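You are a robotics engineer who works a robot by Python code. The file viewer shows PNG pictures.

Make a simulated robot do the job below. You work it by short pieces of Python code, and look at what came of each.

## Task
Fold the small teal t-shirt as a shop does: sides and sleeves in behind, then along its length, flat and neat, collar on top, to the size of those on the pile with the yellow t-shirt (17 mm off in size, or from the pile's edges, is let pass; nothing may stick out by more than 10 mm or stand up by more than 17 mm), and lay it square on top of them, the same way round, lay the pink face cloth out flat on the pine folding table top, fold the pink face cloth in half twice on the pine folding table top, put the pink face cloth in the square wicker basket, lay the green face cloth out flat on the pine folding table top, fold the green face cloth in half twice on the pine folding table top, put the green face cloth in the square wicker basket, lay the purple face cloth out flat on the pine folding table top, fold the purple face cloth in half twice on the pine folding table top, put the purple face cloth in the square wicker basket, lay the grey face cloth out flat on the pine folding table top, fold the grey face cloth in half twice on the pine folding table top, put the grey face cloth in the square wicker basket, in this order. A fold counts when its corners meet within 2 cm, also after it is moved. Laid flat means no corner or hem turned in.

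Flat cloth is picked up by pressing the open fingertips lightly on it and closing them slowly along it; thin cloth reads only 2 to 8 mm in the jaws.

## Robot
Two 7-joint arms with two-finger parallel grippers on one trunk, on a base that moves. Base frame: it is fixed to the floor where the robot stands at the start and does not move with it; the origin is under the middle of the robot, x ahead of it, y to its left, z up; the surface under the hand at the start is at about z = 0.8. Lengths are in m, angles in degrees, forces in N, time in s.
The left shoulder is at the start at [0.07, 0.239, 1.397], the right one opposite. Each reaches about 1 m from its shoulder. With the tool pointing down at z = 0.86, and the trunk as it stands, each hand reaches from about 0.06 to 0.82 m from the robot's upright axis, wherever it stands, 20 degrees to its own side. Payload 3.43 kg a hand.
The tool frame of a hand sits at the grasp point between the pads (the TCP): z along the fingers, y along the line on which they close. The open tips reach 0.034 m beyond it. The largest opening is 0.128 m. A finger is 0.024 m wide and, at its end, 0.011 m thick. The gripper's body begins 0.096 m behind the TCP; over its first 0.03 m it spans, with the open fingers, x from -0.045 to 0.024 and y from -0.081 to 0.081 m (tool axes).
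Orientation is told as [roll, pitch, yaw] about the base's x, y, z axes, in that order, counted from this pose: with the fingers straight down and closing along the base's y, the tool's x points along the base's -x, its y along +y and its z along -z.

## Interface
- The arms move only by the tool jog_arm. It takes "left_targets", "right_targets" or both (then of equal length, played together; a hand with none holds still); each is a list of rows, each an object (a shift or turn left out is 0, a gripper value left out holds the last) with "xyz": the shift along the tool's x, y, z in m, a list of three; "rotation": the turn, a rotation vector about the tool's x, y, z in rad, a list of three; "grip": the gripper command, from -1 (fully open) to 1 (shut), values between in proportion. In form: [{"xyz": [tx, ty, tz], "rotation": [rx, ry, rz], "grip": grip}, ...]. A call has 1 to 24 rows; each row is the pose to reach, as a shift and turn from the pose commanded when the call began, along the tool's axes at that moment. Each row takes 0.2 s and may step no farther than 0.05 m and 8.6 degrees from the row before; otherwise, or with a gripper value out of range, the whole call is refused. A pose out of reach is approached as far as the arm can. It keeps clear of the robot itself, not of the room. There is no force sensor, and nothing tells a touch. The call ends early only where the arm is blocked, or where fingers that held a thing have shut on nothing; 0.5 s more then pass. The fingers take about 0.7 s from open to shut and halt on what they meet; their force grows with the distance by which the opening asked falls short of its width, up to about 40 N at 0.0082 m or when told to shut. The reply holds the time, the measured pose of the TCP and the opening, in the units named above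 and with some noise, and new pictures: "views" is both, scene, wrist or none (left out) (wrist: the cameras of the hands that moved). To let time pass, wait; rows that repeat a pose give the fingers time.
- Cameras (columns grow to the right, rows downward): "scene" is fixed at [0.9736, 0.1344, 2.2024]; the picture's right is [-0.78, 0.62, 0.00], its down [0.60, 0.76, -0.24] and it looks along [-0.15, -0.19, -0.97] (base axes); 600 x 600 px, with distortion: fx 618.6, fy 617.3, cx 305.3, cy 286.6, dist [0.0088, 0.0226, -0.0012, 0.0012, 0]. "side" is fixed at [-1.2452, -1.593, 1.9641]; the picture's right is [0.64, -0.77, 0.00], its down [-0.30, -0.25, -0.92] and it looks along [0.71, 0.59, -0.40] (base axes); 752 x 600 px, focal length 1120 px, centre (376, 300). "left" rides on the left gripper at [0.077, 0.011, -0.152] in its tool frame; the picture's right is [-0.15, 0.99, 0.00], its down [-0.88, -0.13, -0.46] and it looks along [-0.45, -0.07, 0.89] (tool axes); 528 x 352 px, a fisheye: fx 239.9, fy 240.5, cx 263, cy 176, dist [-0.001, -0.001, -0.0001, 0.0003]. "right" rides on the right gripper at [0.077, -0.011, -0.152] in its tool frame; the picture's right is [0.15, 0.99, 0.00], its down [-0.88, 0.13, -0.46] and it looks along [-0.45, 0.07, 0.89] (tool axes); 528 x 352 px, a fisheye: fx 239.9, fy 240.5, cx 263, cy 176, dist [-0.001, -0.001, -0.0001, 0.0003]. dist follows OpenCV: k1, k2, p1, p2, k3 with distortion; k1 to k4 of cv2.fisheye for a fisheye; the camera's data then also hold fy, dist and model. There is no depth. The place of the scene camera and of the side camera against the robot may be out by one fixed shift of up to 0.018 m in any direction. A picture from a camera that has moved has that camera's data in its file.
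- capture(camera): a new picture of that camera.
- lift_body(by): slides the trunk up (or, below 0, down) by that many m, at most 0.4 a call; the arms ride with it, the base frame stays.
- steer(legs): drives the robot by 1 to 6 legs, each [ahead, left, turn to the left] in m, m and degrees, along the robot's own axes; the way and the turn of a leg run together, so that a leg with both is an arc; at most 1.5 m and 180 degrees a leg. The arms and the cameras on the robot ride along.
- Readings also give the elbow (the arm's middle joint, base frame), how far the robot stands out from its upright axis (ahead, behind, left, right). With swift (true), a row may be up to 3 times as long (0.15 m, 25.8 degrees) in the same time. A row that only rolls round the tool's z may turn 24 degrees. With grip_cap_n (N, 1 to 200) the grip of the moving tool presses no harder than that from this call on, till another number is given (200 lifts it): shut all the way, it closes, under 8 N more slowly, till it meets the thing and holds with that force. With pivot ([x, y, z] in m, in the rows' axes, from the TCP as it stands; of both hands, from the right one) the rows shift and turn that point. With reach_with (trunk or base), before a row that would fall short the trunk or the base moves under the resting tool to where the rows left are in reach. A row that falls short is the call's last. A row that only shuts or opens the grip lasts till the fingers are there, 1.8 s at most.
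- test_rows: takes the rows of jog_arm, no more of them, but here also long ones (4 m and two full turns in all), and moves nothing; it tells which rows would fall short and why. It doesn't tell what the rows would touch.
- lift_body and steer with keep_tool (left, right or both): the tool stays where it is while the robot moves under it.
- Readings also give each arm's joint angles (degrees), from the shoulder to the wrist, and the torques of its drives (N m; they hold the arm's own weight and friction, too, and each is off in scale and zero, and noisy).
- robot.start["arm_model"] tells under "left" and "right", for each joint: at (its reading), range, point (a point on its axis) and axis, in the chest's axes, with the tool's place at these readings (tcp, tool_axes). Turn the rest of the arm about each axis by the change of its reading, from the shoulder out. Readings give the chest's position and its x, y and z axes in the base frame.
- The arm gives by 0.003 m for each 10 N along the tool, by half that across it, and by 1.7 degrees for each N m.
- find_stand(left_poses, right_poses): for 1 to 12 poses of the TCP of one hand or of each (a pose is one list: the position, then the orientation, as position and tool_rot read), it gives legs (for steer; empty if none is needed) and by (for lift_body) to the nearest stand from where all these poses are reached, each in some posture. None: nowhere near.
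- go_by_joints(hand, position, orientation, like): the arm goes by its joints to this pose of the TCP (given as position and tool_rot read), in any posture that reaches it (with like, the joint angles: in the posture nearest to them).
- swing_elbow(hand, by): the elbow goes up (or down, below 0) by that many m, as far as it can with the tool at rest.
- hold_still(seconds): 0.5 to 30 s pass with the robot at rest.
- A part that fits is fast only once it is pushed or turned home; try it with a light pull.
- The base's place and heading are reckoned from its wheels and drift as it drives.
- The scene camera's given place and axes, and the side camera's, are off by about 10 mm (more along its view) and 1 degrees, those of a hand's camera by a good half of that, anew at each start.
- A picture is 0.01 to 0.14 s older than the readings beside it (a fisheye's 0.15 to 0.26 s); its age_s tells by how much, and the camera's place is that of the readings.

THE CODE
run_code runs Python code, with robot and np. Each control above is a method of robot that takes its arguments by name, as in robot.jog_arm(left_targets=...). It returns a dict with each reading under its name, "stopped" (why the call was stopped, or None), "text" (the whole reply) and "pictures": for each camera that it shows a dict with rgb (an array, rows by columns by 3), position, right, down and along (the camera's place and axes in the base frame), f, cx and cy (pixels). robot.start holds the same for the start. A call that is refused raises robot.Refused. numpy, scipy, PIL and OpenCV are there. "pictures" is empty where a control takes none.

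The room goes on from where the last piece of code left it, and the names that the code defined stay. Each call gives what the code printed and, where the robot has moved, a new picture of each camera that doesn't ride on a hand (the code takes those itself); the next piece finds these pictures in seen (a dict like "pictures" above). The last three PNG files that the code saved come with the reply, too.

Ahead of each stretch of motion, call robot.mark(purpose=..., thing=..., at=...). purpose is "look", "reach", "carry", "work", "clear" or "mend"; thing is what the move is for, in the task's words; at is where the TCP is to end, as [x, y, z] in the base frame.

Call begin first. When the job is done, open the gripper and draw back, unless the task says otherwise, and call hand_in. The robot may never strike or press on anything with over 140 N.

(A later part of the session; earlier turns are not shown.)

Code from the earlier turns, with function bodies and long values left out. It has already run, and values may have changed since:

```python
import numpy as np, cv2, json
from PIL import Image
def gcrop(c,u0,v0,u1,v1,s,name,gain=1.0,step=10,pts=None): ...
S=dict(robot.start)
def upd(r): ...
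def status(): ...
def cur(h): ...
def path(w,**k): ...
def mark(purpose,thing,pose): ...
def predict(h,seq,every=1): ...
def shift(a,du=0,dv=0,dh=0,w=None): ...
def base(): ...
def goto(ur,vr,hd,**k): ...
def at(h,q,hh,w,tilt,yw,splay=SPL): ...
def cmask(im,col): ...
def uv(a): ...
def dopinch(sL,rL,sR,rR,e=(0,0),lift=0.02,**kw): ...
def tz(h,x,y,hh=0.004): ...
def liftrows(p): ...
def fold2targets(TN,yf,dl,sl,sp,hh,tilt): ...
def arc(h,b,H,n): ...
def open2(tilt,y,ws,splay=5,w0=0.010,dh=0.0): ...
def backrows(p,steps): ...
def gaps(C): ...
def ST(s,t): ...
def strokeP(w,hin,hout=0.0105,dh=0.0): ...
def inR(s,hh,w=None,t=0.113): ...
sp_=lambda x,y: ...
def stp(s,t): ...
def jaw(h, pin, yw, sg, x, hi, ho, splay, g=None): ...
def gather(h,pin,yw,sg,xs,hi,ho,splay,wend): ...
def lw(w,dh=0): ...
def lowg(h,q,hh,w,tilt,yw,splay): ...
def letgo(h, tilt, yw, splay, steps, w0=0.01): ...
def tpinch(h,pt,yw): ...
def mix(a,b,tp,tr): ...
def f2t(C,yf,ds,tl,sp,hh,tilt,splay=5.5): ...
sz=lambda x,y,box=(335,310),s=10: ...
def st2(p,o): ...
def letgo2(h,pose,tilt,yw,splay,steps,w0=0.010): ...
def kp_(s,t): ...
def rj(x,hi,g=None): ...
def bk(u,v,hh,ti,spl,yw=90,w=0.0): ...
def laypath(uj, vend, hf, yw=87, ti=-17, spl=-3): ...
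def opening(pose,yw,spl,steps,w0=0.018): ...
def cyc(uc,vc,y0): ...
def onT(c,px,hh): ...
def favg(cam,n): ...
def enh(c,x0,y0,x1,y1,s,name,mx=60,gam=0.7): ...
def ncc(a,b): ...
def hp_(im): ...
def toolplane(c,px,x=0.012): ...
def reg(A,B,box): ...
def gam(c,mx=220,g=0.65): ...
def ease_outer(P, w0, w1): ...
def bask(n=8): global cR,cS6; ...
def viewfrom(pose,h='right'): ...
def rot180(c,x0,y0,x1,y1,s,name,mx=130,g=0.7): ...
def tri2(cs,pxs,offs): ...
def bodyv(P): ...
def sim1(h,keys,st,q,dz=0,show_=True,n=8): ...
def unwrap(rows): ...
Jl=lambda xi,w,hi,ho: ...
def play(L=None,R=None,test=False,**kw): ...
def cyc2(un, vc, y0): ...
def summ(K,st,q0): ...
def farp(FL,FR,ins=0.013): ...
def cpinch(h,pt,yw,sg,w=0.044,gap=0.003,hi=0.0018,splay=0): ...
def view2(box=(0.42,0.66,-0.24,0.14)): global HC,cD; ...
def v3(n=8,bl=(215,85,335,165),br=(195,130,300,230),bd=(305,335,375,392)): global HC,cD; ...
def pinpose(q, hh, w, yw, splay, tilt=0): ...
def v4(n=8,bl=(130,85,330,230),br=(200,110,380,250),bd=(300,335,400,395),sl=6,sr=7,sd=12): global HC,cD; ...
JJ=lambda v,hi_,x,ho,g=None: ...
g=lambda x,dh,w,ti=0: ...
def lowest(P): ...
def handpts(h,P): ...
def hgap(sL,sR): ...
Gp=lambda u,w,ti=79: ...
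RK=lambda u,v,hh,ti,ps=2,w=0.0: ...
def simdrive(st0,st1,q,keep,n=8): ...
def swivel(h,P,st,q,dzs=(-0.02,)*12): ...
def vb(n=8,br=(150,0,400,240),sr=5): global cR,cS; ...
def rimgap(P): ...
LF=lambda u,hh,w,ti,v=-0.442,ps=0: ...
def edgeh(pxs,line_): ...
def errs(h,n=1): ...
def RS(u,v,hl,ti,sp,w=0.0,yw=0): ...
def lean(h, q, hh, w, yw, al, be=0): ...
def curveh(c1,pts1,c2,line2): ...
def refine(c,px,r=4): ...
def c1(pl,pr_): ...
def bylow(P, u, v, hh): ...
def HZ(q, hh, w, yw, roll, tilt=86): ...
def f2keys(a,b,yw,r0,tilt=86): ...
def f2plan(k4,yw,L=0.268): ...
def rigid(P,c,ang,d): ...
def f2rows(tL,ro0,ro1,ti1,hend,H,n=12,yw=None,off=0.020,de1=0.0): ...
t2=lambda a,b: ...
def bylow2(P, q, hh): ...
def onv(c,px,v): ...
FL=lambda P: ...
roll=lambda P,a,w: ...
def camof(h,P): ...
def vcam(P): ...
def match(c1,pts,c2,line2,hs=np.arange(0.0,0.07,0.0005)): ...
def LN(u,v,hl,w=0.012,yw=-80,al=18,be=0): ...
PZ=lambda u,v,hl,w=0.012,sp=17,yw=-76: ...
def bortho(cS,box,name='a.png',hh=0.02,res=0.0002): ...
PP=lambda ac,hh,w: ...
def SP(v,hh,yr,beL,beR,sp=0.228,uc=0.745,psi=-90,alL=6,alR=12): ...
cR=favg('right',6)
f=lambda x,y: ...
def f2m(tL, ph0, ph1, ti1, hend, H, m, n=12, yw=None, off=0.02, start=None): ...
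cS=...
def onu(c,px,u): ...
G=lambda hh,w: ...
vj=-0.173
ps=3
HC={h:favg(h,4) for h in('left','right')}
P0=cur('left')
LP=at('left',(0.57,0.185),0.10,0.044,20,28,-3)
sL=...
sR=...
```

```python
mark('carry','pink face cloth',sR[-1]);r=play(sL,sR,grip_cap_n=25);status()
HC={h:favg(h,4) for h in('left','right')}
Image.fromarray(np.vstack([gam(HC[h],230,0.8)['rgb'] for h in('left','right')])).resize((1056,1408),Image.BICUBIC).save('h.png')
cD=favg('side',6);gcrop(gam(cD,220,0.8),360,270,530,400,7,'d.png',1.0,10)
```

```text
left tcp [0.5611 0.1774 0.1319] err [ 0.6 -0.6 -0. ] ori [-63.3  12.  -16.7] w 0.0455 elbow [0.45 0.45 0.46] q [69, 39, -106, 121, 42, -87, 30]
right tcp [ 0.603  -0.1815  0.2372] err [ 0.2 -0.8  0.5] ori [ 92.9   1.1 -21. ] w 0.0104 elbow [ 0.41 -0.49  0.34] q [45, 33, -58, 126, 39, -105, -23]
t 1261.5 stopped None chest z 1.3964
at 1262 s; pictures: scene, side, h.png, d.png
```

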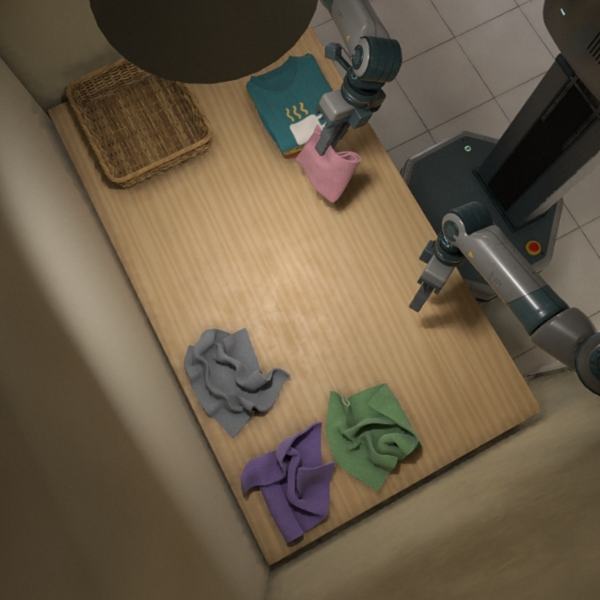

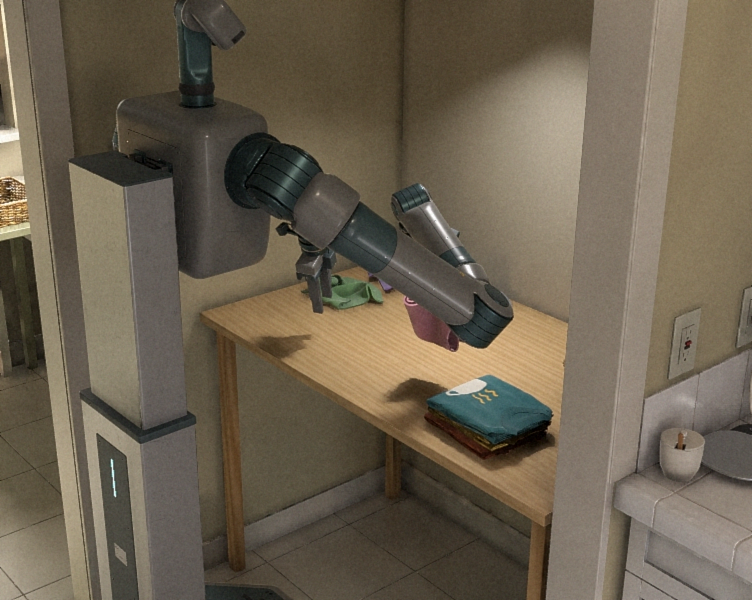

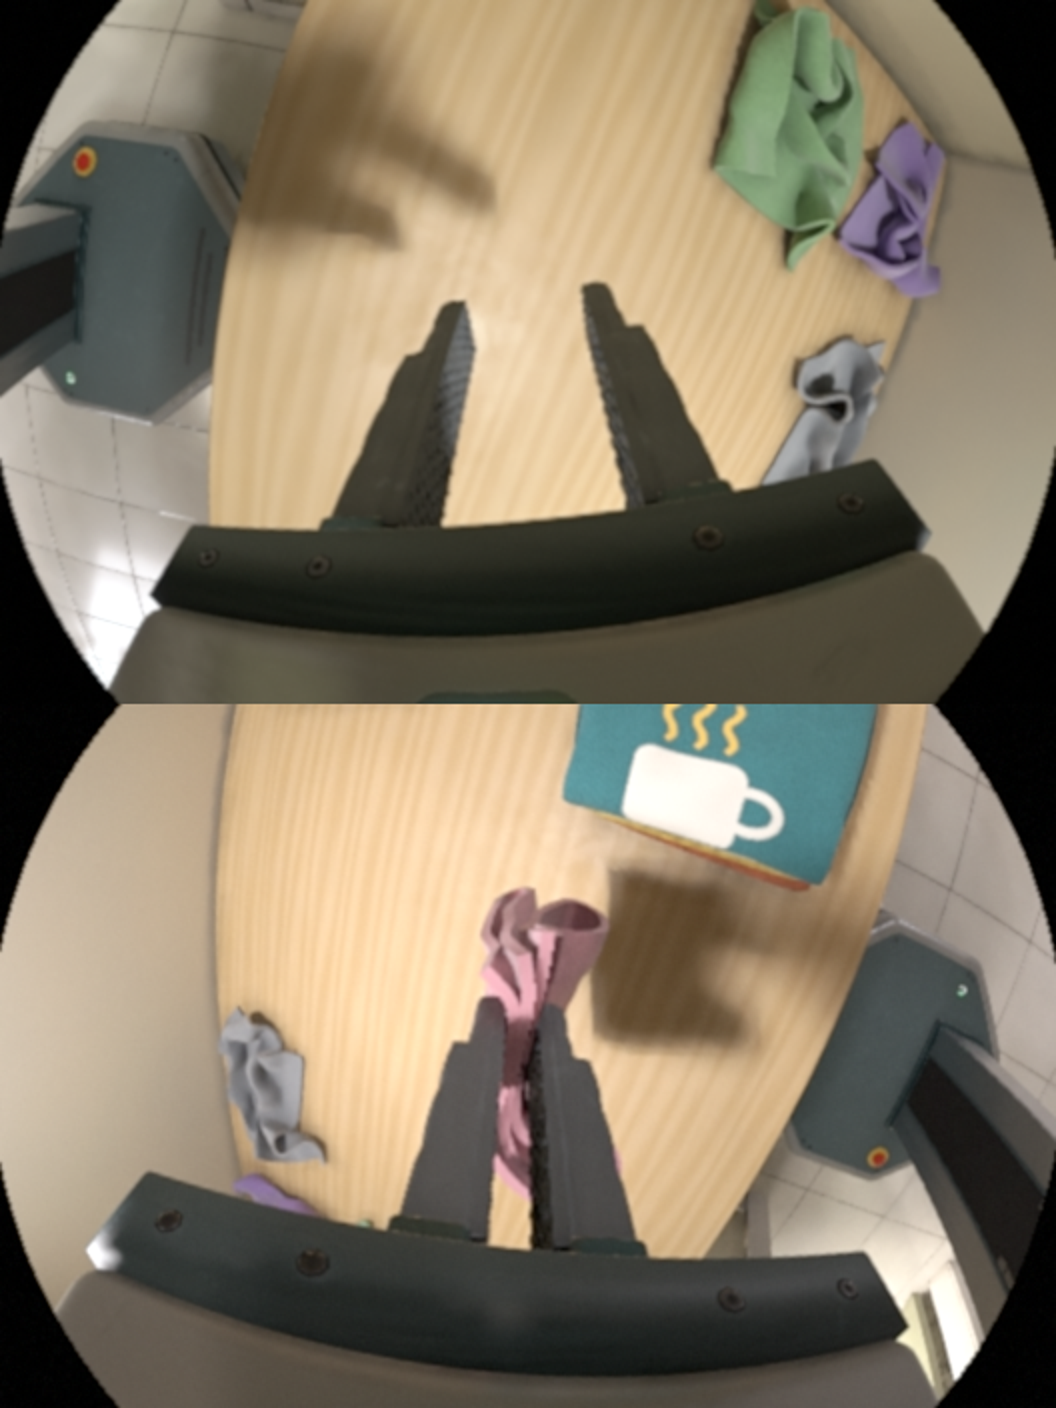

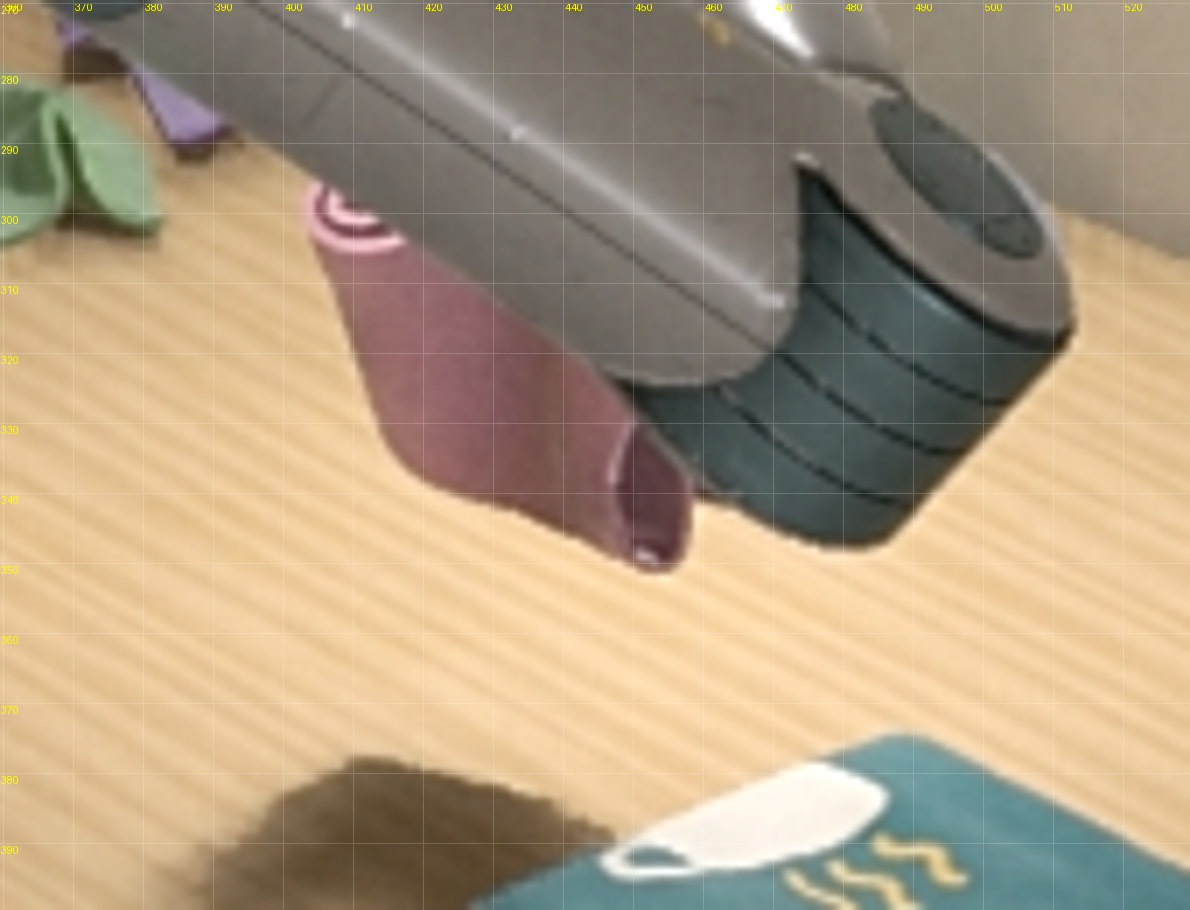

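```python
mark('carry','pink face cloth',RK(1.005,-0.522,0.153,19,10))
goto(0.21,-0.04,0.85);status()
sR=path([cur('right'),RK(0.885,-0.27,0.226,32,4),RK(0.93,-0.44,0.226,35,7),RK(0.985,-0.515,0.19,25,9),RK(1.003,-0.522,0.158,19,10)],step=0.035,ang=6)
predict('right',sR);play(None,sR,test=True)
print([rimgap(p) for p in sR[-6:]])
```

```text
base [ 0.2132 -0.042   0.6526] None
left tcp [0.7114 0.1771 0.1317] err [0. 0. 0.] ori [-63.3  12.  -16.5] w 0.0455 elbow [0.6  0.45 0.46] q [69, 39, -106, 121, 43, -86, 29]
right tcp [ 0.7529 -0.1809  0.2369] err [0. 0. 0.] ori [ 92.9   1.1 -21. ] w 0.0104 elbow [ 0.56 -0.49  0.34] q [45, 33, -58, 126, 39, -105, -23]
t 1264.9 stopped None chest z 1.3964
right elbow v range -0.62 -0.5 h min 0.35 end [ 0.58 -0.55  0.44] q [58, 43, -53, 56, 65, -69, -93] res 0.0
test 14 rows: every row is in reach
[(0.182, 0.128), (0.189, 0.133), (0.194, 0.139), (0.194, 0.146), (0.193, 0.147), (0.191, 0.143)]
at 1266 s; pictures: scene, side
```

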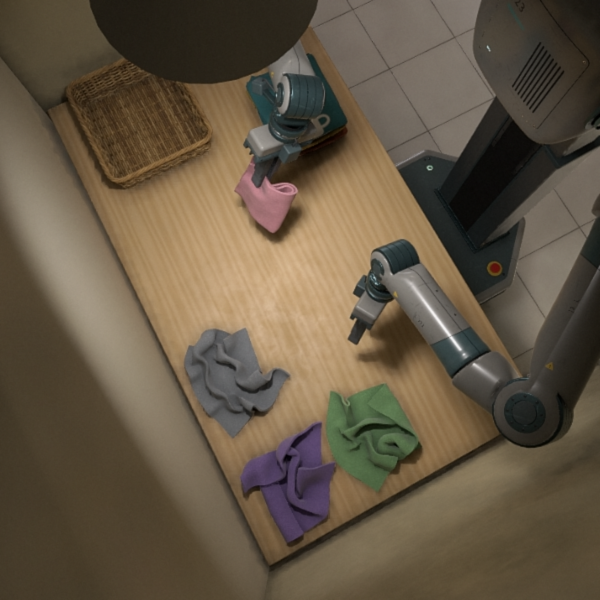

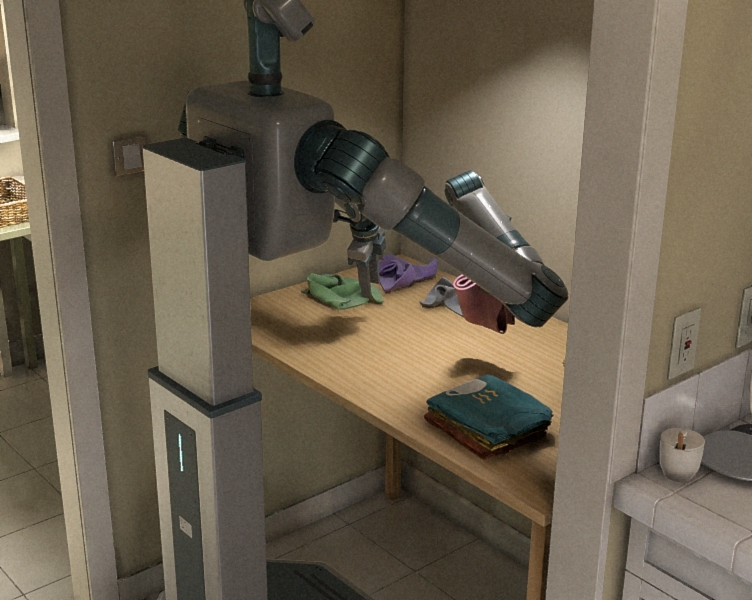

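```python
st=base();q0=np.array(S['right_joint angles'],float)
def landkeys(v0,v1,y0,y1,dh=0.0,du=0.0):
    K=[(1.005,0.153,19),(1.008,0.120,19),(0.975,0.108,27),(0.935,0.088,33),(0.897,0.062,33),(0.873,0.041,31),(0.868,0.031,30)]
    f=[0,0,0.25,0.55,0.85,1,1]
    return [RK(u+du,v0+(v1-v0)*t,h_+dh,ti,y0+(y1-y0)*t) for (u,h_,ti),t in zip(K,f)]
LKs=landkeys(-0.522,-0.502,10,0)
sw=swivel('right',cur('right'),st,q0,(-0.02,)*5)
for e_,q in sw[::2]:
    print('start elbow',e_.round(2))
    keys=[('c',cur('right')),('a',RK(0.91,-0.27,0.226,32,4)),('b',RK(0.97,-0.44,0.226,33,7))]+[('l%d'%i,P) for i,P in enumerate(LKs)]+[('r',LF(0.834,0.024,0.052,12,-0.502)),('r2',LF(0.823,0.029,0.062,4,-0.502)),('up',LF(0.83,0.14,0.06,6,-0.49))]
    sim1('right',keys,st,q.copy())
```

```text
start elbow [ 0.56 -0.49  0.35]
   c      el [ 0.56 -0.49  0.35] ev -0.49 -0.49 wrist(chest) [ 0.45 -0.15 -0.14] q [44, 33, -58, 125, 39, -105, -24] 
   a      el [ 0.56 -0.54  0.38] ev -0.54 -0.5 wrist(chest) [ 0.55 -0.24 -0.14] q [48, 41, -54, 109, 38, -84, -40] 
   b      el [ 0.52 -0.6   0.43] ev -0.6 -0.55 wrist(chest) [ 0.6  -0.42 -0.15] q [49, 52, -49, 91, 53, -66, -65] 
   l0     el [ 0.58 -0.55  0.44] ev -0.6 -0.55 wrist(chest) [ 0.69 -0.5  -0.19] q [57, 42, -52, 56, 64, -69, -94] 
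   l1     el [ 0.59 -0.53  0.42] ev -0.54 -0.53 wrist(chest) [ 0.7  -0.5  -0.22] q [56, 40, -53, 50, 64, -65, -96] 
   l2     el [ 0.52 -0.58  0.4 ] ev -0.58 -0.54 wrist(chest) [ 0.63 -0.5  -0.25] q [46, 48, -51, 69, 60, -57, -83] 
   l3     el [ 0.47 -0.61  0.39] ev -0.61 -0.58 wrist(chest) [ 0.56 -0.49 -0.28] q [36, 53, -49, 81, 51, -48, -70] 
   l4     el [ 0.44 -0.61  0.38] ev -0.61 -0.61 wrist(chest) [ 0.53 -0.47 -0.31] q [30, 55, -48, 87, 44, -47, -60] 
   l5     el [ 0.43 -0.61  0.37] ev -0.61 -0.61 wrist(chest) [ 0.51 -0.47 -0.33] q [27, 55, -48, 88, 41, -48, -56] 
   l6     el [ 0.43 -0.61  0.37] ev -0.61 -0.61 wrist(chest) [ 0.51 -0.47 -0.33] q [27, 54, -48, 88, 42, -48, -57] 
   r      el [ 0.49 -0.59  0.38] ev -0.61 -0.59 wrist(chest) [ 0.58 -0.47 -0.31] q [38, 50, -52, 77, 57, -67, -68] 
   r2     el [ 0.51 -0.57  0.38] ev -0.59 -0.57 wrist(chest) [ 0.61 -0.47 -0.3 ] q [42, 47, -54, 71, 60, -75, -72] 
   up     el [ 0.51 -0.6   0.42] ev -0.6 -0.58 wrist(chest) [ 0.61 -0.46 -0.19] q [47, 52, -51, 84, 63, -85, -66] 
start elbow [ 0.54 -0.46  0.31]
   c      el [ 0.54 -0.46  0.31] ev -0.46 -0.46 wrist(chest) [ 0.45 -0.15 -0.14] q [37, 29, -49, 125, 34, -110, -31] 
   a      el [ 0.55 -0.51  0.35] ev -0.51 -0.47 wrist(chest) [ 0.55 -0.24 -0.14] q [41, 36, -43, 109, 34, -89, -47] 
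   b      el [ 0.51 -0.58  0.39] ev -0.58 -0.52 wrist(chest) [ 0.6  -0.42 -0.15] q [42, 48, -37, 91, 49, -72, -70] 
   l0     el [ 0.58 -0.53  0.42] ev -0.58 -0.53 wrist(chest) [ 0.69 -0.5  -0.19] q [53, 40, -42, 56, 57, -73, -96] 
   l1     el [ 0.58 -0.52  0.41] ev -0.53 -0.52 wrist(chest) [ 0.7  -0.5  -0.22] q [53, 38, -42, 50, 57, -69, -99] 
   l2     el [ 0.52 -0.56  0.38] ev -0.56 -0.53 wrist(chest) [ 0.63 -0.5  -0.25] q [41, 45, -39, 69, 54, -62, -87] 
   l3     el [ 0.46 -0.59  0.36] ev -0.59 -0.57 wrist(chest) [ 0.56 -0.49 -0.28] q [30, 49, -36, 81, 48, -54, -76] 
   l4     el [ 0.43 -0.6   0.34] ev -0.6 -0.59 wrist(chest) [ 0.53 -0.47 -0.31] q [23, 50, -35, 87, 42, -53, -67] 
   l5     el [ 0.42 -0.6   0.34] ev -0.6 -0.6 wrist(chest) [ 0.51 -0.47 -0.33] q [20, 50, -35, 88, 40, -54, -64] 
   l6     el [ 0.42 -0.59  0.34] ev -0.6 -0.59 wrist(chest) [ 0.51 -0.47 -0.33] q [20, 50, -35, 88, 40, -53, -64] 
   r      el [ 0.48 -0.57  0.35] ev -0.59 -0.57 wrist(chest) [ 0.58 -0.47 -0.31] q [32, 46, -40, 77, 51, -72, -72] 
   r2     el [ 0.51 -0.56  0.36] ev -0.57 -0.56 wrist(chest) [ 0.61 -0.47 -0.3 ] q [37, 44, -42, 71, 54, -80, -76] 
   up     el [ 0.51 -0.58  0.39] ev -0.58 -0.56 wrist(chest) [ 0.61 -0.46 -0.19] q [41, 48, -39, 84, 57, -91, -69] 
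start elbow [ 0.52 -0.43  0.27]
   c      el [ 0.52 -0.43  0.27] ev -0.43 -0.43 wrist(chest) [ 0.45 -0.15 -0.14] q [32, 23, -40, 125, 28, -115, -40] 
   a      el [ 0.54 -0.48  0.31] ev -0.48 -0.44 wrist(chest) [ 0.55 -0.24 -0.14] q [36, 31, -34, 109, 30, -93, -54] 
   b      el [ 0.51 -0.56  0.36] ev -0.56 -0.49 wrist(chest) [ 0.6  -0.42 -0.15] q [38, 42, -26, 91, 44, -77, -75] 
   l0     el [ 0.58 -0.52  0.4 ] ev -0.55 -0.52 wrist(chest) [ 0.69 -0.5  -0.19] q [51, 37, -32, 56, 50, -77, -99] 
   l1     el [ 0.58 -0.51  0.39] ev -0.52 -0.51 wrist(chest) [ 0.7  -0.5  -0.22] q [50, 35, -32, 50, 50, -73, -102] 
   l2     el [ 0.52 -0.55  0.35] ev -0.55 -0.51 wrist(chest) [ 0.63 -0.5  -0.25] q [37, 41, -28, 69, 49, -66, -91] 
   l3     el [ 0.45 -0.57  0.33] ev -0.57 -0.55 wrist(chest) [ 0.56 -0.49 -0.28] q [25, 44, -24, 81, 44, -59, -82] 
   l4     el [ 0.42 -0.57  0.31] ev -0.57 -0.57 wrist(chest) [ 0.53 -0.47 -0.31] q [18, 44, -23, 87, 39, -58, -75] 
   l5     el [ 0.4  -0.57  0.3 ] ev -0.57 -0.57 wrist(chest) [ 0.51 -0.47 -0.33] q [16, 44, -23, 88, 37, -59, -72] 
   l6     el [ 0.4  -0.57  0.3 ] ev -0.57 -0.57 wrist(chest) [ 0.51 -0.47 -0.33] q [15, 44, -23, 88, 37, -59, -72] 
   r      el [ 0.47 -0.55  0.32] ev -0.57 -0.55 wrist(chest) [ 0.58 -0.47 -0.31] q [28, 42, -29, 77, 45, -77, -77] 
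   r2     el [ 0.5  -0.54  0.33] ev -0.55 -0.54 wrist(chest) [ 0.61 -0.47 -0.3 ] q [33, 40, -31, 71, 47, -85, -80] 
   up     el [ 0.51 -0.56  0.36] ev -0.56 -0.54 wrist(chest) [ 0.61 -0.46 -0.19] q [37, 44, -29, 84, 50, -96, -73]
at 1266 s; pictures: none, as the robot has not moved
```

```python
mark('carry','pink face cloth',LKs[0])
r=robot.swing_elbow(hand='right',by=-0.07);upd(r);status()
sR=path([cur('right'),RK(0.90,-0.27,0.226,32,4),RK(0.95,-0.45,0.226,33,7),RK(0.99,-0.515,0.19,24,9),RK(1.003,-0.522,0.158,19,10)],step=0.035,ang=6)
E=predict('right',sR)
if E[:,1].min()>-0.59:
    r=play(None,sR,grip_cap_n=25);status()
def bview(name='a.png',n=6,box=(0.76,1.08,-0.68,-0.36),hh=0.02,res=0.0004):
    global cS,cR
    cS=favg('scene',n);cR=favg('right',4);bortho(cS,box,name,hh,res)
    Image.fromarray(gam(cR,230,0.8)['rgb']).resize((1056,704),Image.BICUBIC).save('h.png')
bview()
```

```text
left tcp [0.7114 0.1778 0.1317] err [-0.   0.6  0. ] ori [-63.3  12.  -16.5] w 0.0455 elbow [0.6  0.45 0.46] q [69, 39, -106, 121, 43, -86, 29]
right tcp [ 0.7532 -0.1803  0.2368] err [ 0.3  0.6 -0.1] ori [ 92.9   1.2 -21. ] w 0.0104 elbow [ 0.52 -0.43  0.27] q [32, 24, -41, 126, 29, -115, -39]
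t 1266.7 stopped None chest z 1.3968
right elbow v range -0.57 -0.44 h min 0.28 end [ 0.58 -0.52  0.4 ] q [51, 38, -33, 56, 51, -77, -99] res 0.0002
left tcp [0.7114 0.1766 0.1319] err [-0.  -0.5  0.2] ori [-63.3  12.1 -16.5] w 0.0455 elbow [0.6  0.45 0.46] q [69, 39, -106, 121, 43, -87, 30]
right tcp [ 0.993  -0.5238  0.19  ] err [ 0.9  0.2 -0.1] ori [ 99.4   3.4 -18.7] w 0.0104 elbow [ 0.57 -0.54  0.41] q [52, 40, -38, 58, 55, -75, -96]
t 1271.4 stopped None chest z 1.3959
at 1271 s; pictures: scene, side, a.png, h.png
```

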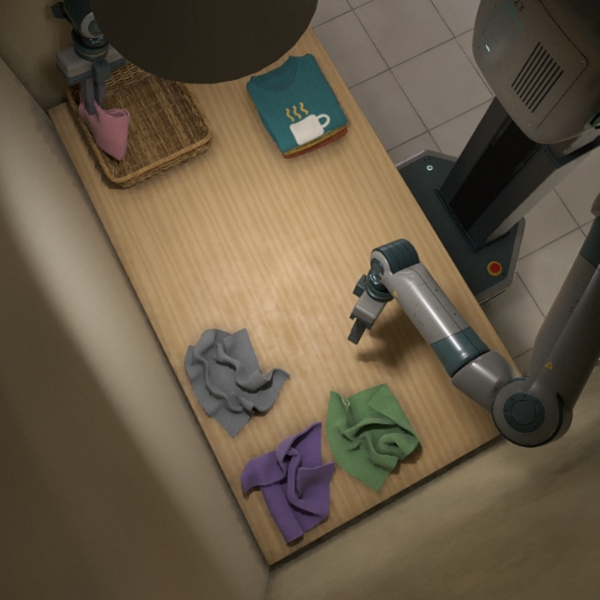

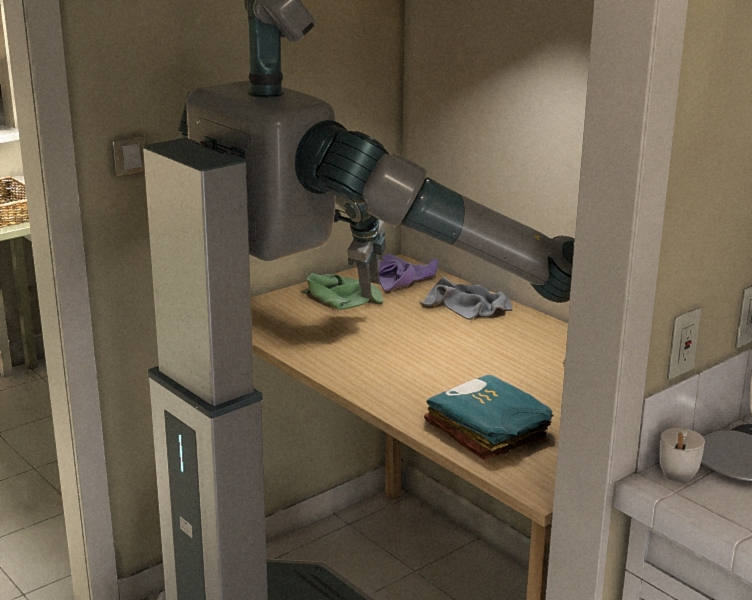

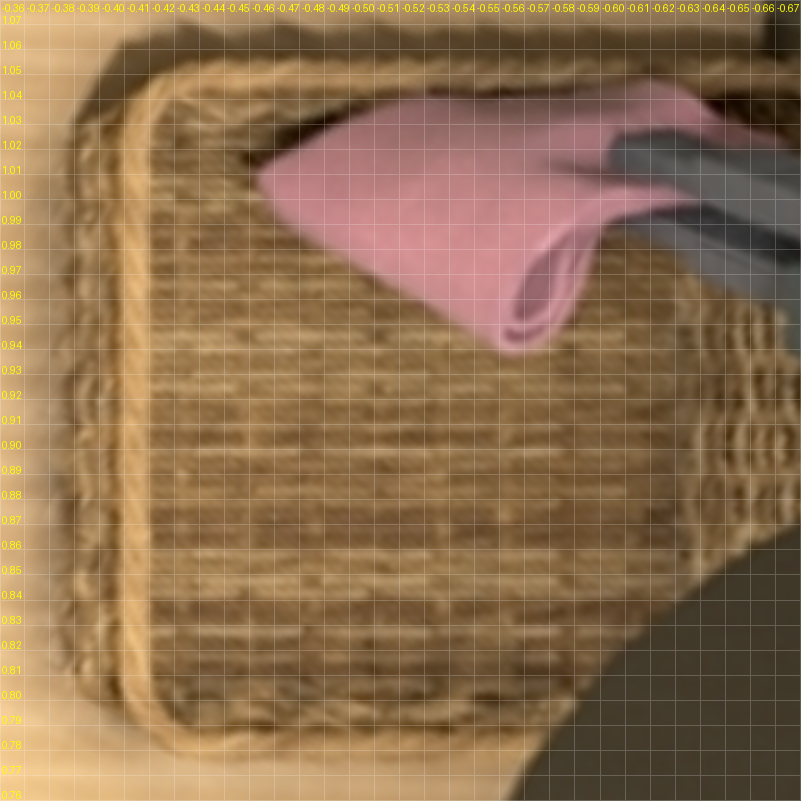

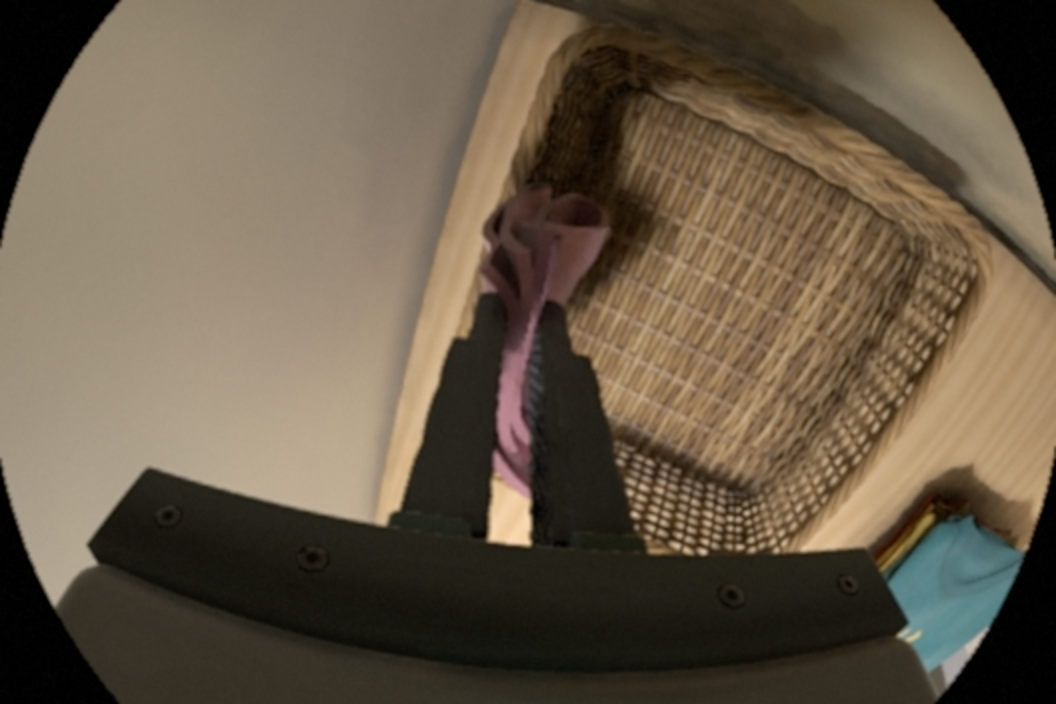

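```python
sR=path([cur('right')]+LKs[1:6],step=0.02,ang=4)
print(len(sR),[rimgap(p) for p in sR[-4:]]);E=predict('right',sR)
if E[:,1].min()>-0.595:
    mark('carry','pink face cloth',LKs[-1]);r=play(None,sR,grip_cap_n=25);status()
bview()
gcrop(gam(cR,150,0.7),190,70,330,190,8,'b.png',1.0,10)
```

```text
11 [(0.048, 0.097), (0.041, 0.091), (0.039, 0.086), (0.038, 0.084)]
right elbow v range -0.59 -0.52 h min 0.33 end [ 0.41 -0.59  0.33] q [19, 49, -31, 89, 39, -55, -66] res 0.0001
left tcp [0.7115 0.1766 0.1317] err [ 0.1 -0.6  0. ] ori [-63.3  12.1 -16.5] w 0.0455 elbow [0.6  0.45 0.46] q [69, 39, -106, 121, 43, -86, 29]
right tcp [ 0.8557 -0.5013  0.07  ] err [ 0.2  0.7 -0.1] ori [ 90.    0.3 -31. ] w 0.0104 elbow [ 0.41 -0.59  0.33] q [18, 49, -30, 89, 39, -55, -67]
t 1274.2 stopped None chest z 1.3973
at 1274 s; pictures: scene, side, a.png, h.png, b.png
```

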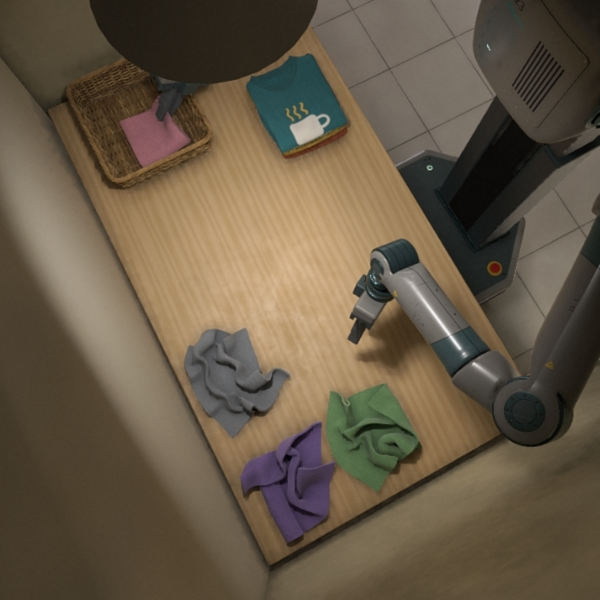

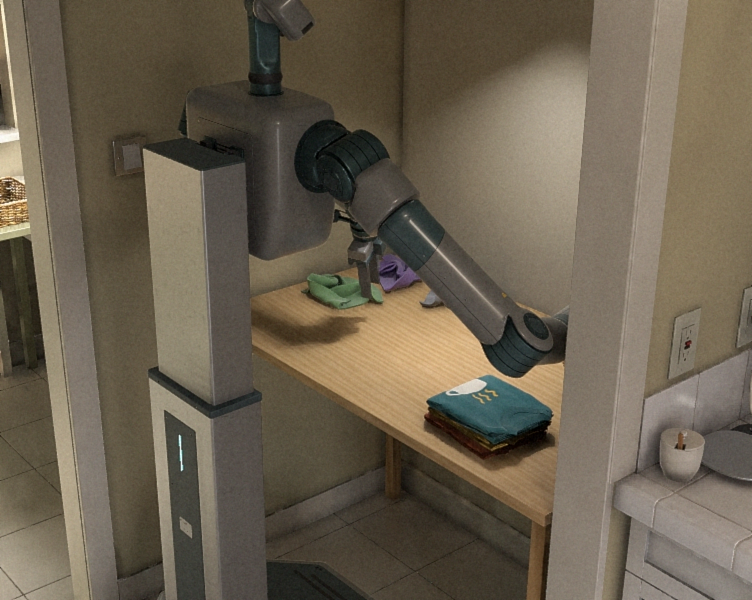

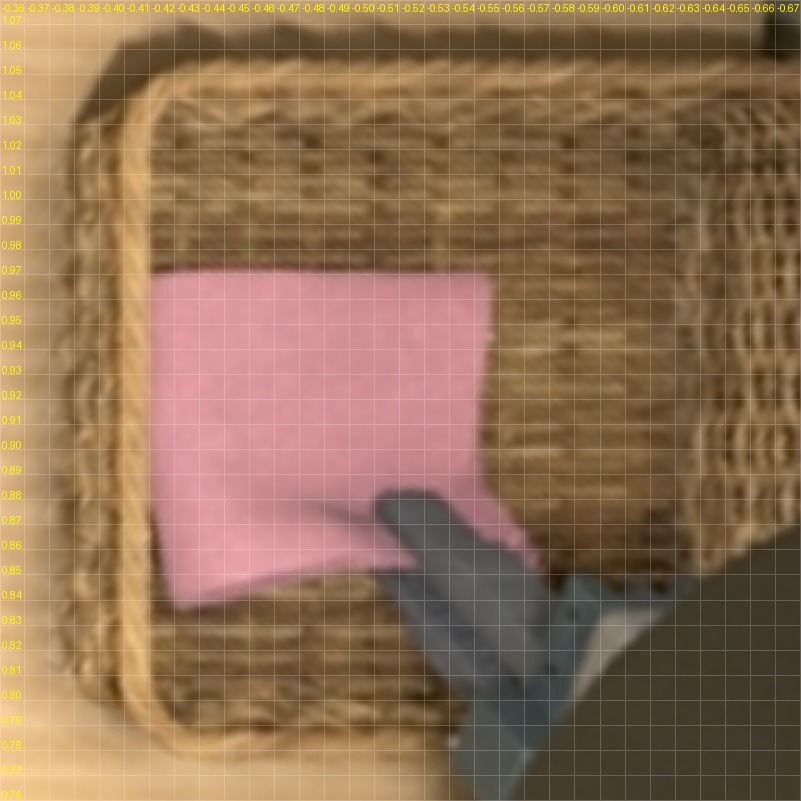

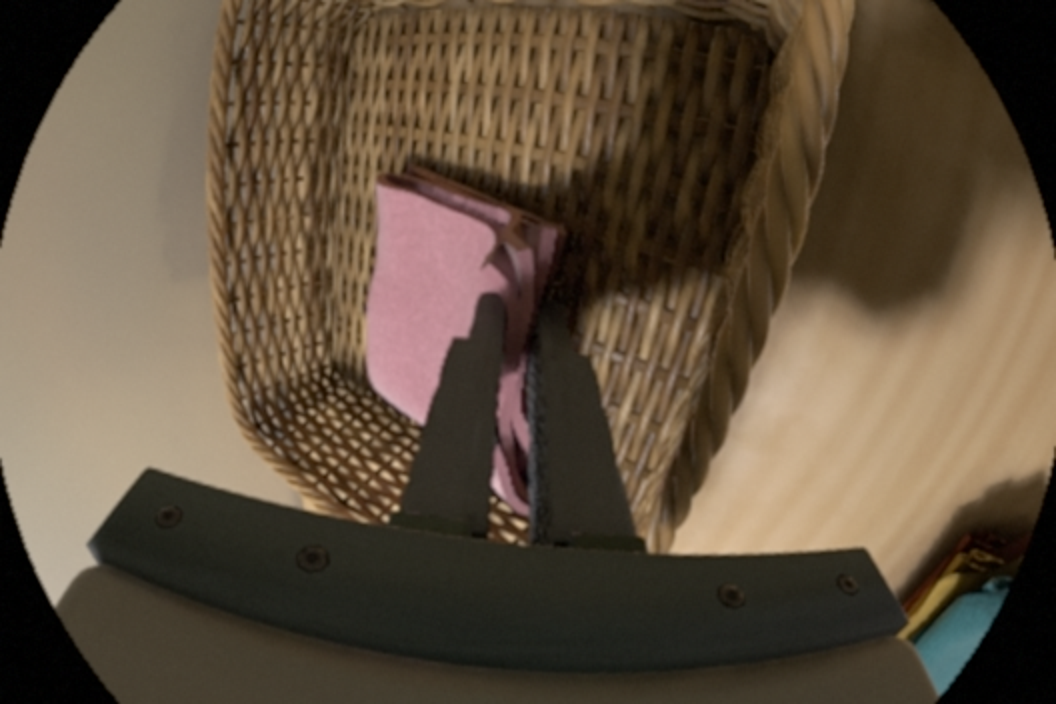

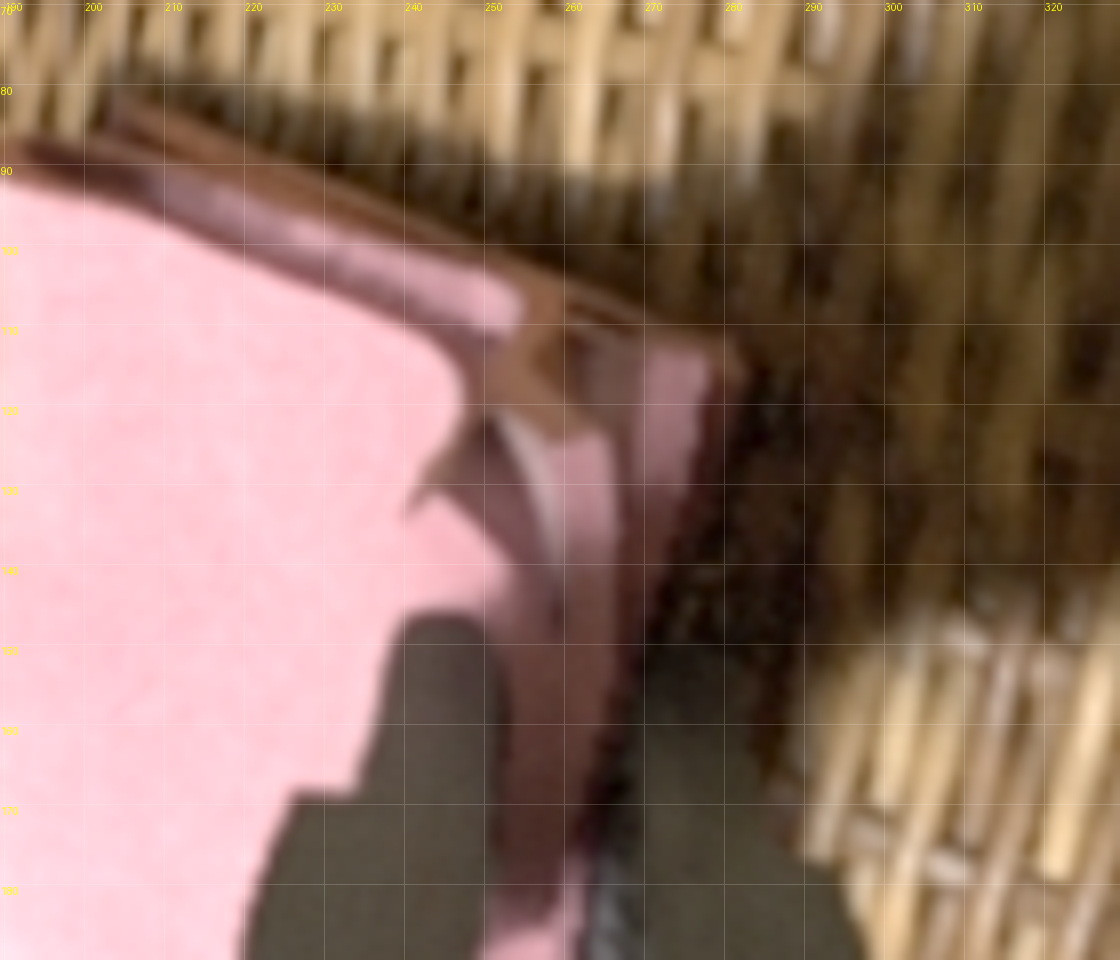

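```python
vb=-0.502
REL=[(0.8635,.0287,.017,30),(.859,.027,.026,28),(.852,.025,.035,24),(.843,.024,.044,18),(.834,.024,.052,12),(.827,.025,.058,7),(.823,.029,.062,4)]
sR=[LKs[-1]]+[LF(u,h_,w,ti,vb) for u,h_,w,ti in REL]+[LF(0.823,0.045,0.062,4,vb),LF(0.825,0.07,0.06,4,vb)]
print([rimgap(p) for p in sR]);E=predict('right',sR)
mark('clear','pink face cloth',sR[-1]);r=play(None,sR,grip_cap_n=25);status()
bview(box=(0.80,1.0,-0.60,-0.40),res=0.00025)
gcrop(gam(cR,150,0.7),170,70,330,210,7,'b.png',1.0,10)
```

```text
[(0.031, 0.081), (0.026, 0.08), (0.024, 0.081), (0.022, 0.084), (0.023, 0.087), (0.021, 0.091), (0.02, 0.094), (0.02, 0.099), (0.02, 0.102), (0.025, 0.102)]
right elbow v range -0.58 -0.55 h min 0.32 end [ 0.5  -0.56  0.36] q [37, 44, -37, 75, 53, -86, -75] res 0.0
left tcp [0.7116 0.1767 0.1316] err [ 0.2 -0.5 -0.1] ori [-63.3  12.1 -16.5] w 0.0455 elbow [0.6  0.45 0.46] q [69, 39, -106, 121, 43, -86, 29]
right tcp [ 0.853  -0.5015  0.1057] err [ 0.5  0.5 -0.3] ori [90.2  0.1 -4.3] w 0.0592 elbow [ 0.5  -0.57  0.36] q [37, 45, -37, 77, 53, -86, -75]
t 1276.7 stopped None chest z 1.3973
at 1277 s; pictures: scene, side, a.png, h.png, b.png
```

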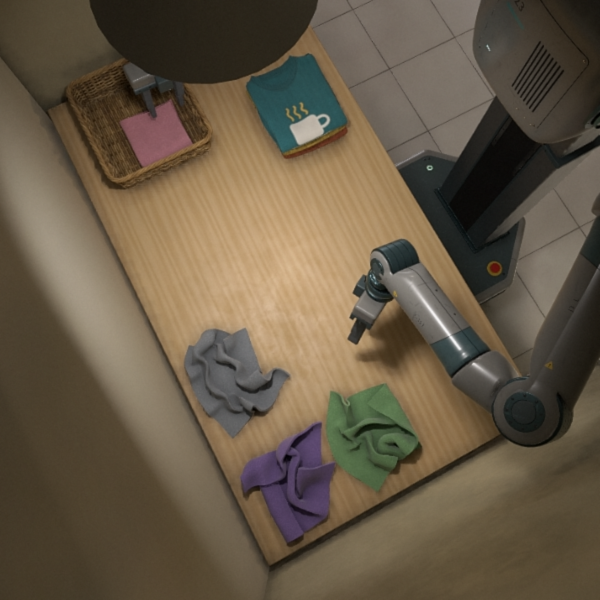

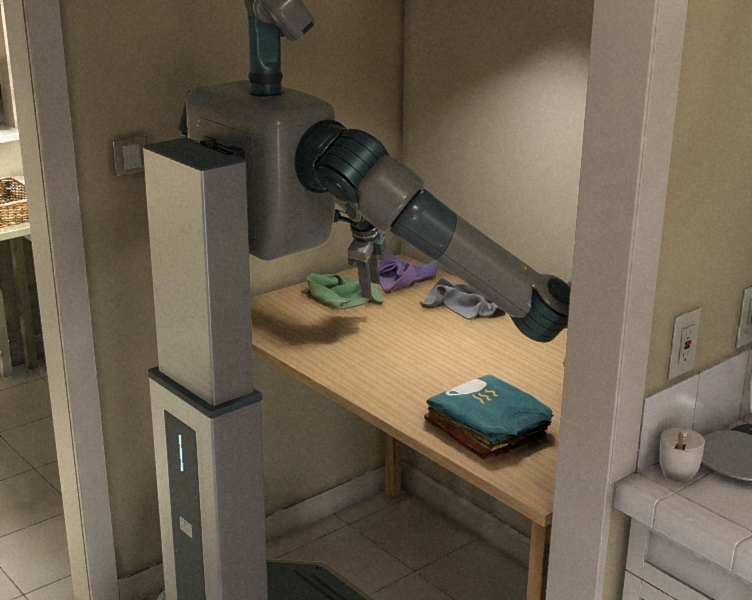

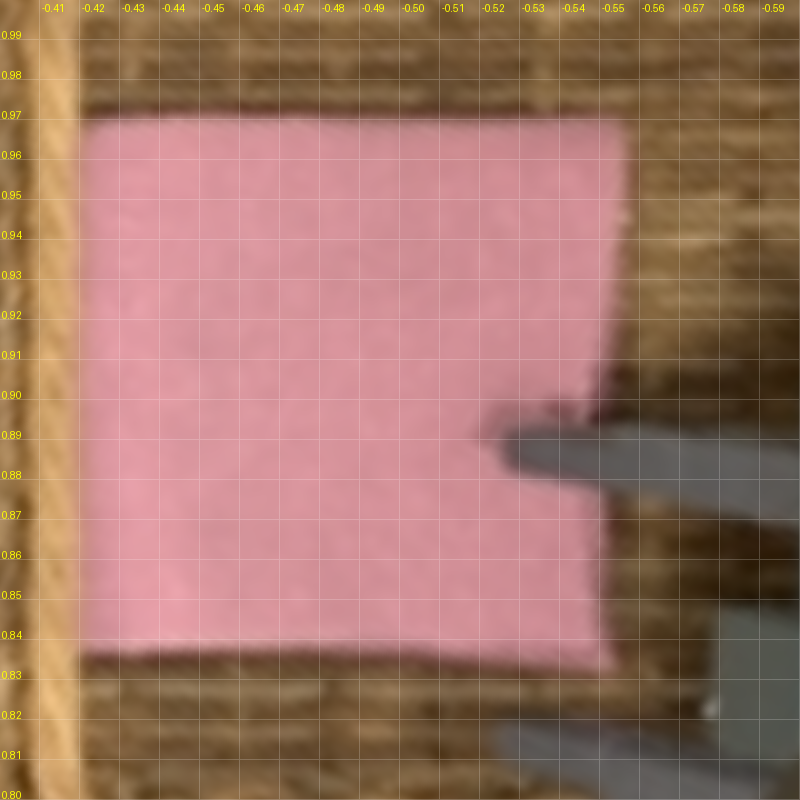

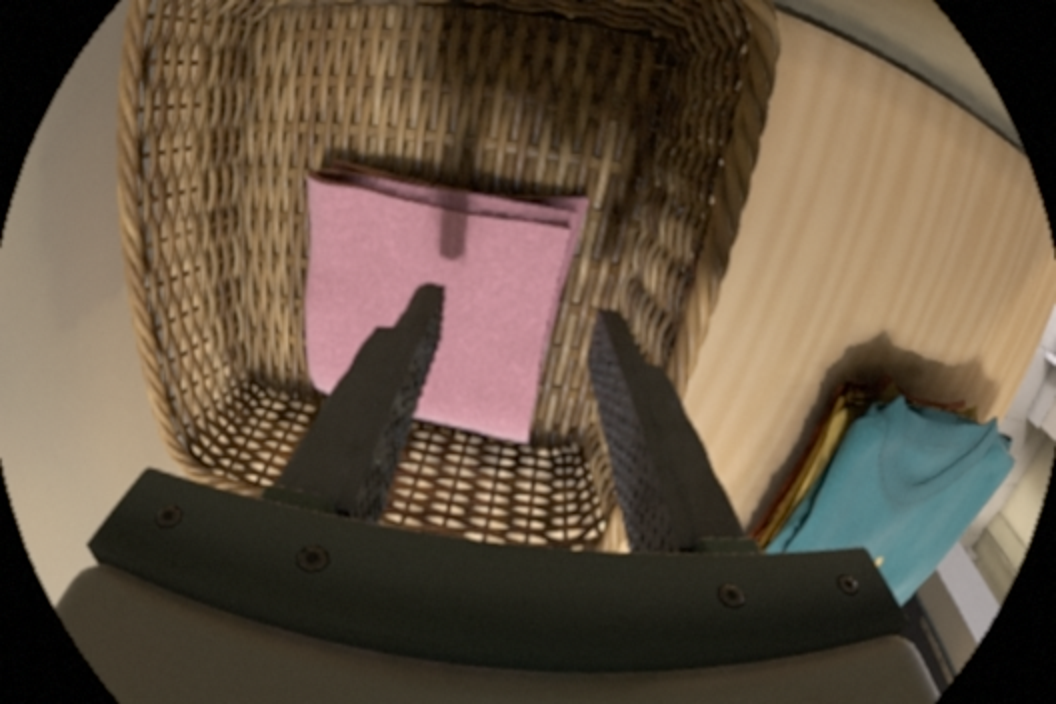

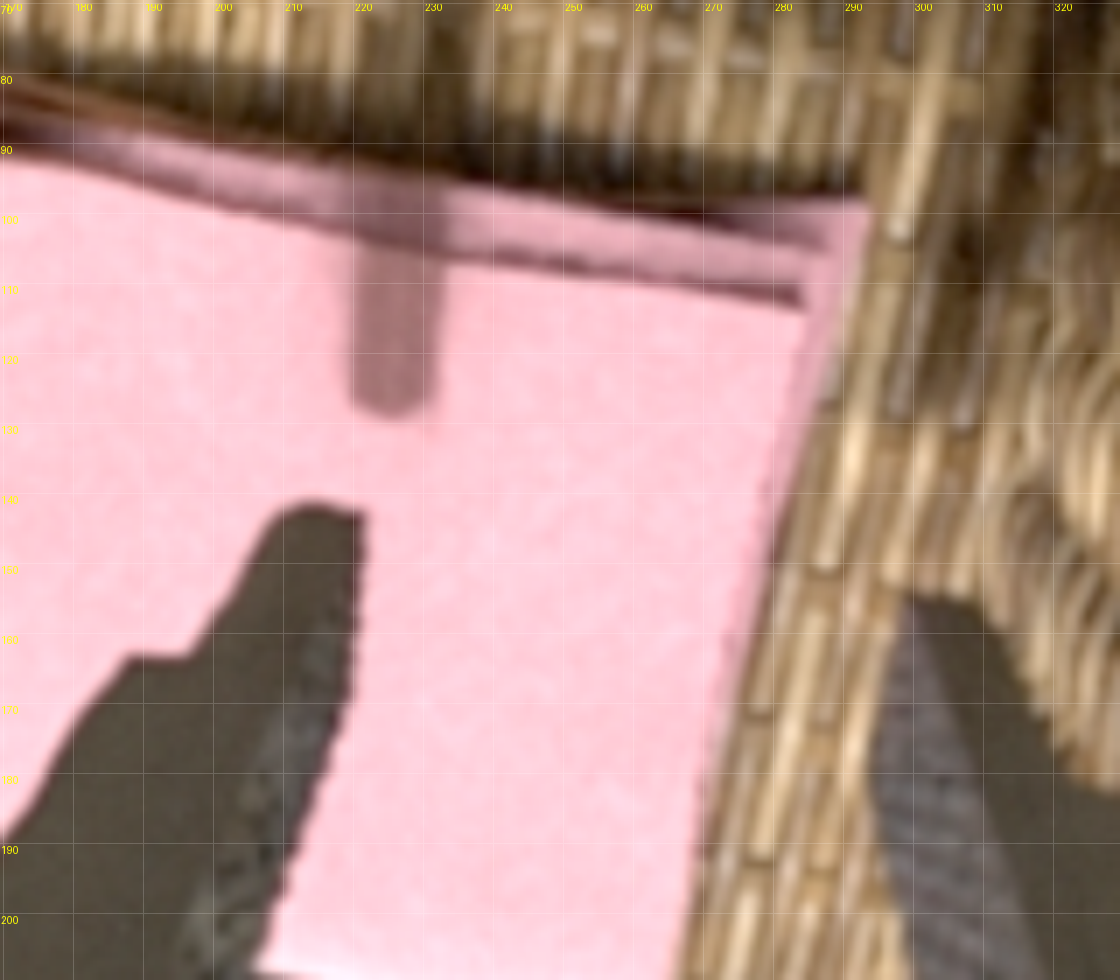

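```python
cR=favg('right',10);gcrop(gam(cR,170,0.6),250,85,305,130,18,'b.png',1.0,5)
for nm,px,hs in(('k4',(284.5,114),(0.025,0.029)),('k3',(287.5,106),(0.02,0.023)),('k2',(293.5,99),(0.015,0.017))):
    print(nm,[onT(cR,px,h_).round(4) for h_ in hs])
print('far top',onT(cR,(154,88),0.027).round(4),'far bottom',onT(cR,(163,80),0.015).round(4))
gcrop(gam(cR,150,0.55),145,65,305,130,7,'c.png',1.0,10)
```

```text
k4 [array([ 0.839 , -0.5345,  0.025 ]), array([ 0.8392, -0.5353,  0.029 ])]
k3 [array([ 0.8374, -0.5417,  0.02  ]), array([ 0.8376, -0.5422,  0.023 ])]
k2 [array([ 0.8328, -0.5488,  0.015 ]), array([ 0.8329, -0.5491,  0.017 ])]
far top [ 0.9706 -0.5431  0.027 ] far bottom [ 0.9668 -0.5504  0.015 ]
at 1277 s; pictures: b.png, c.png
```

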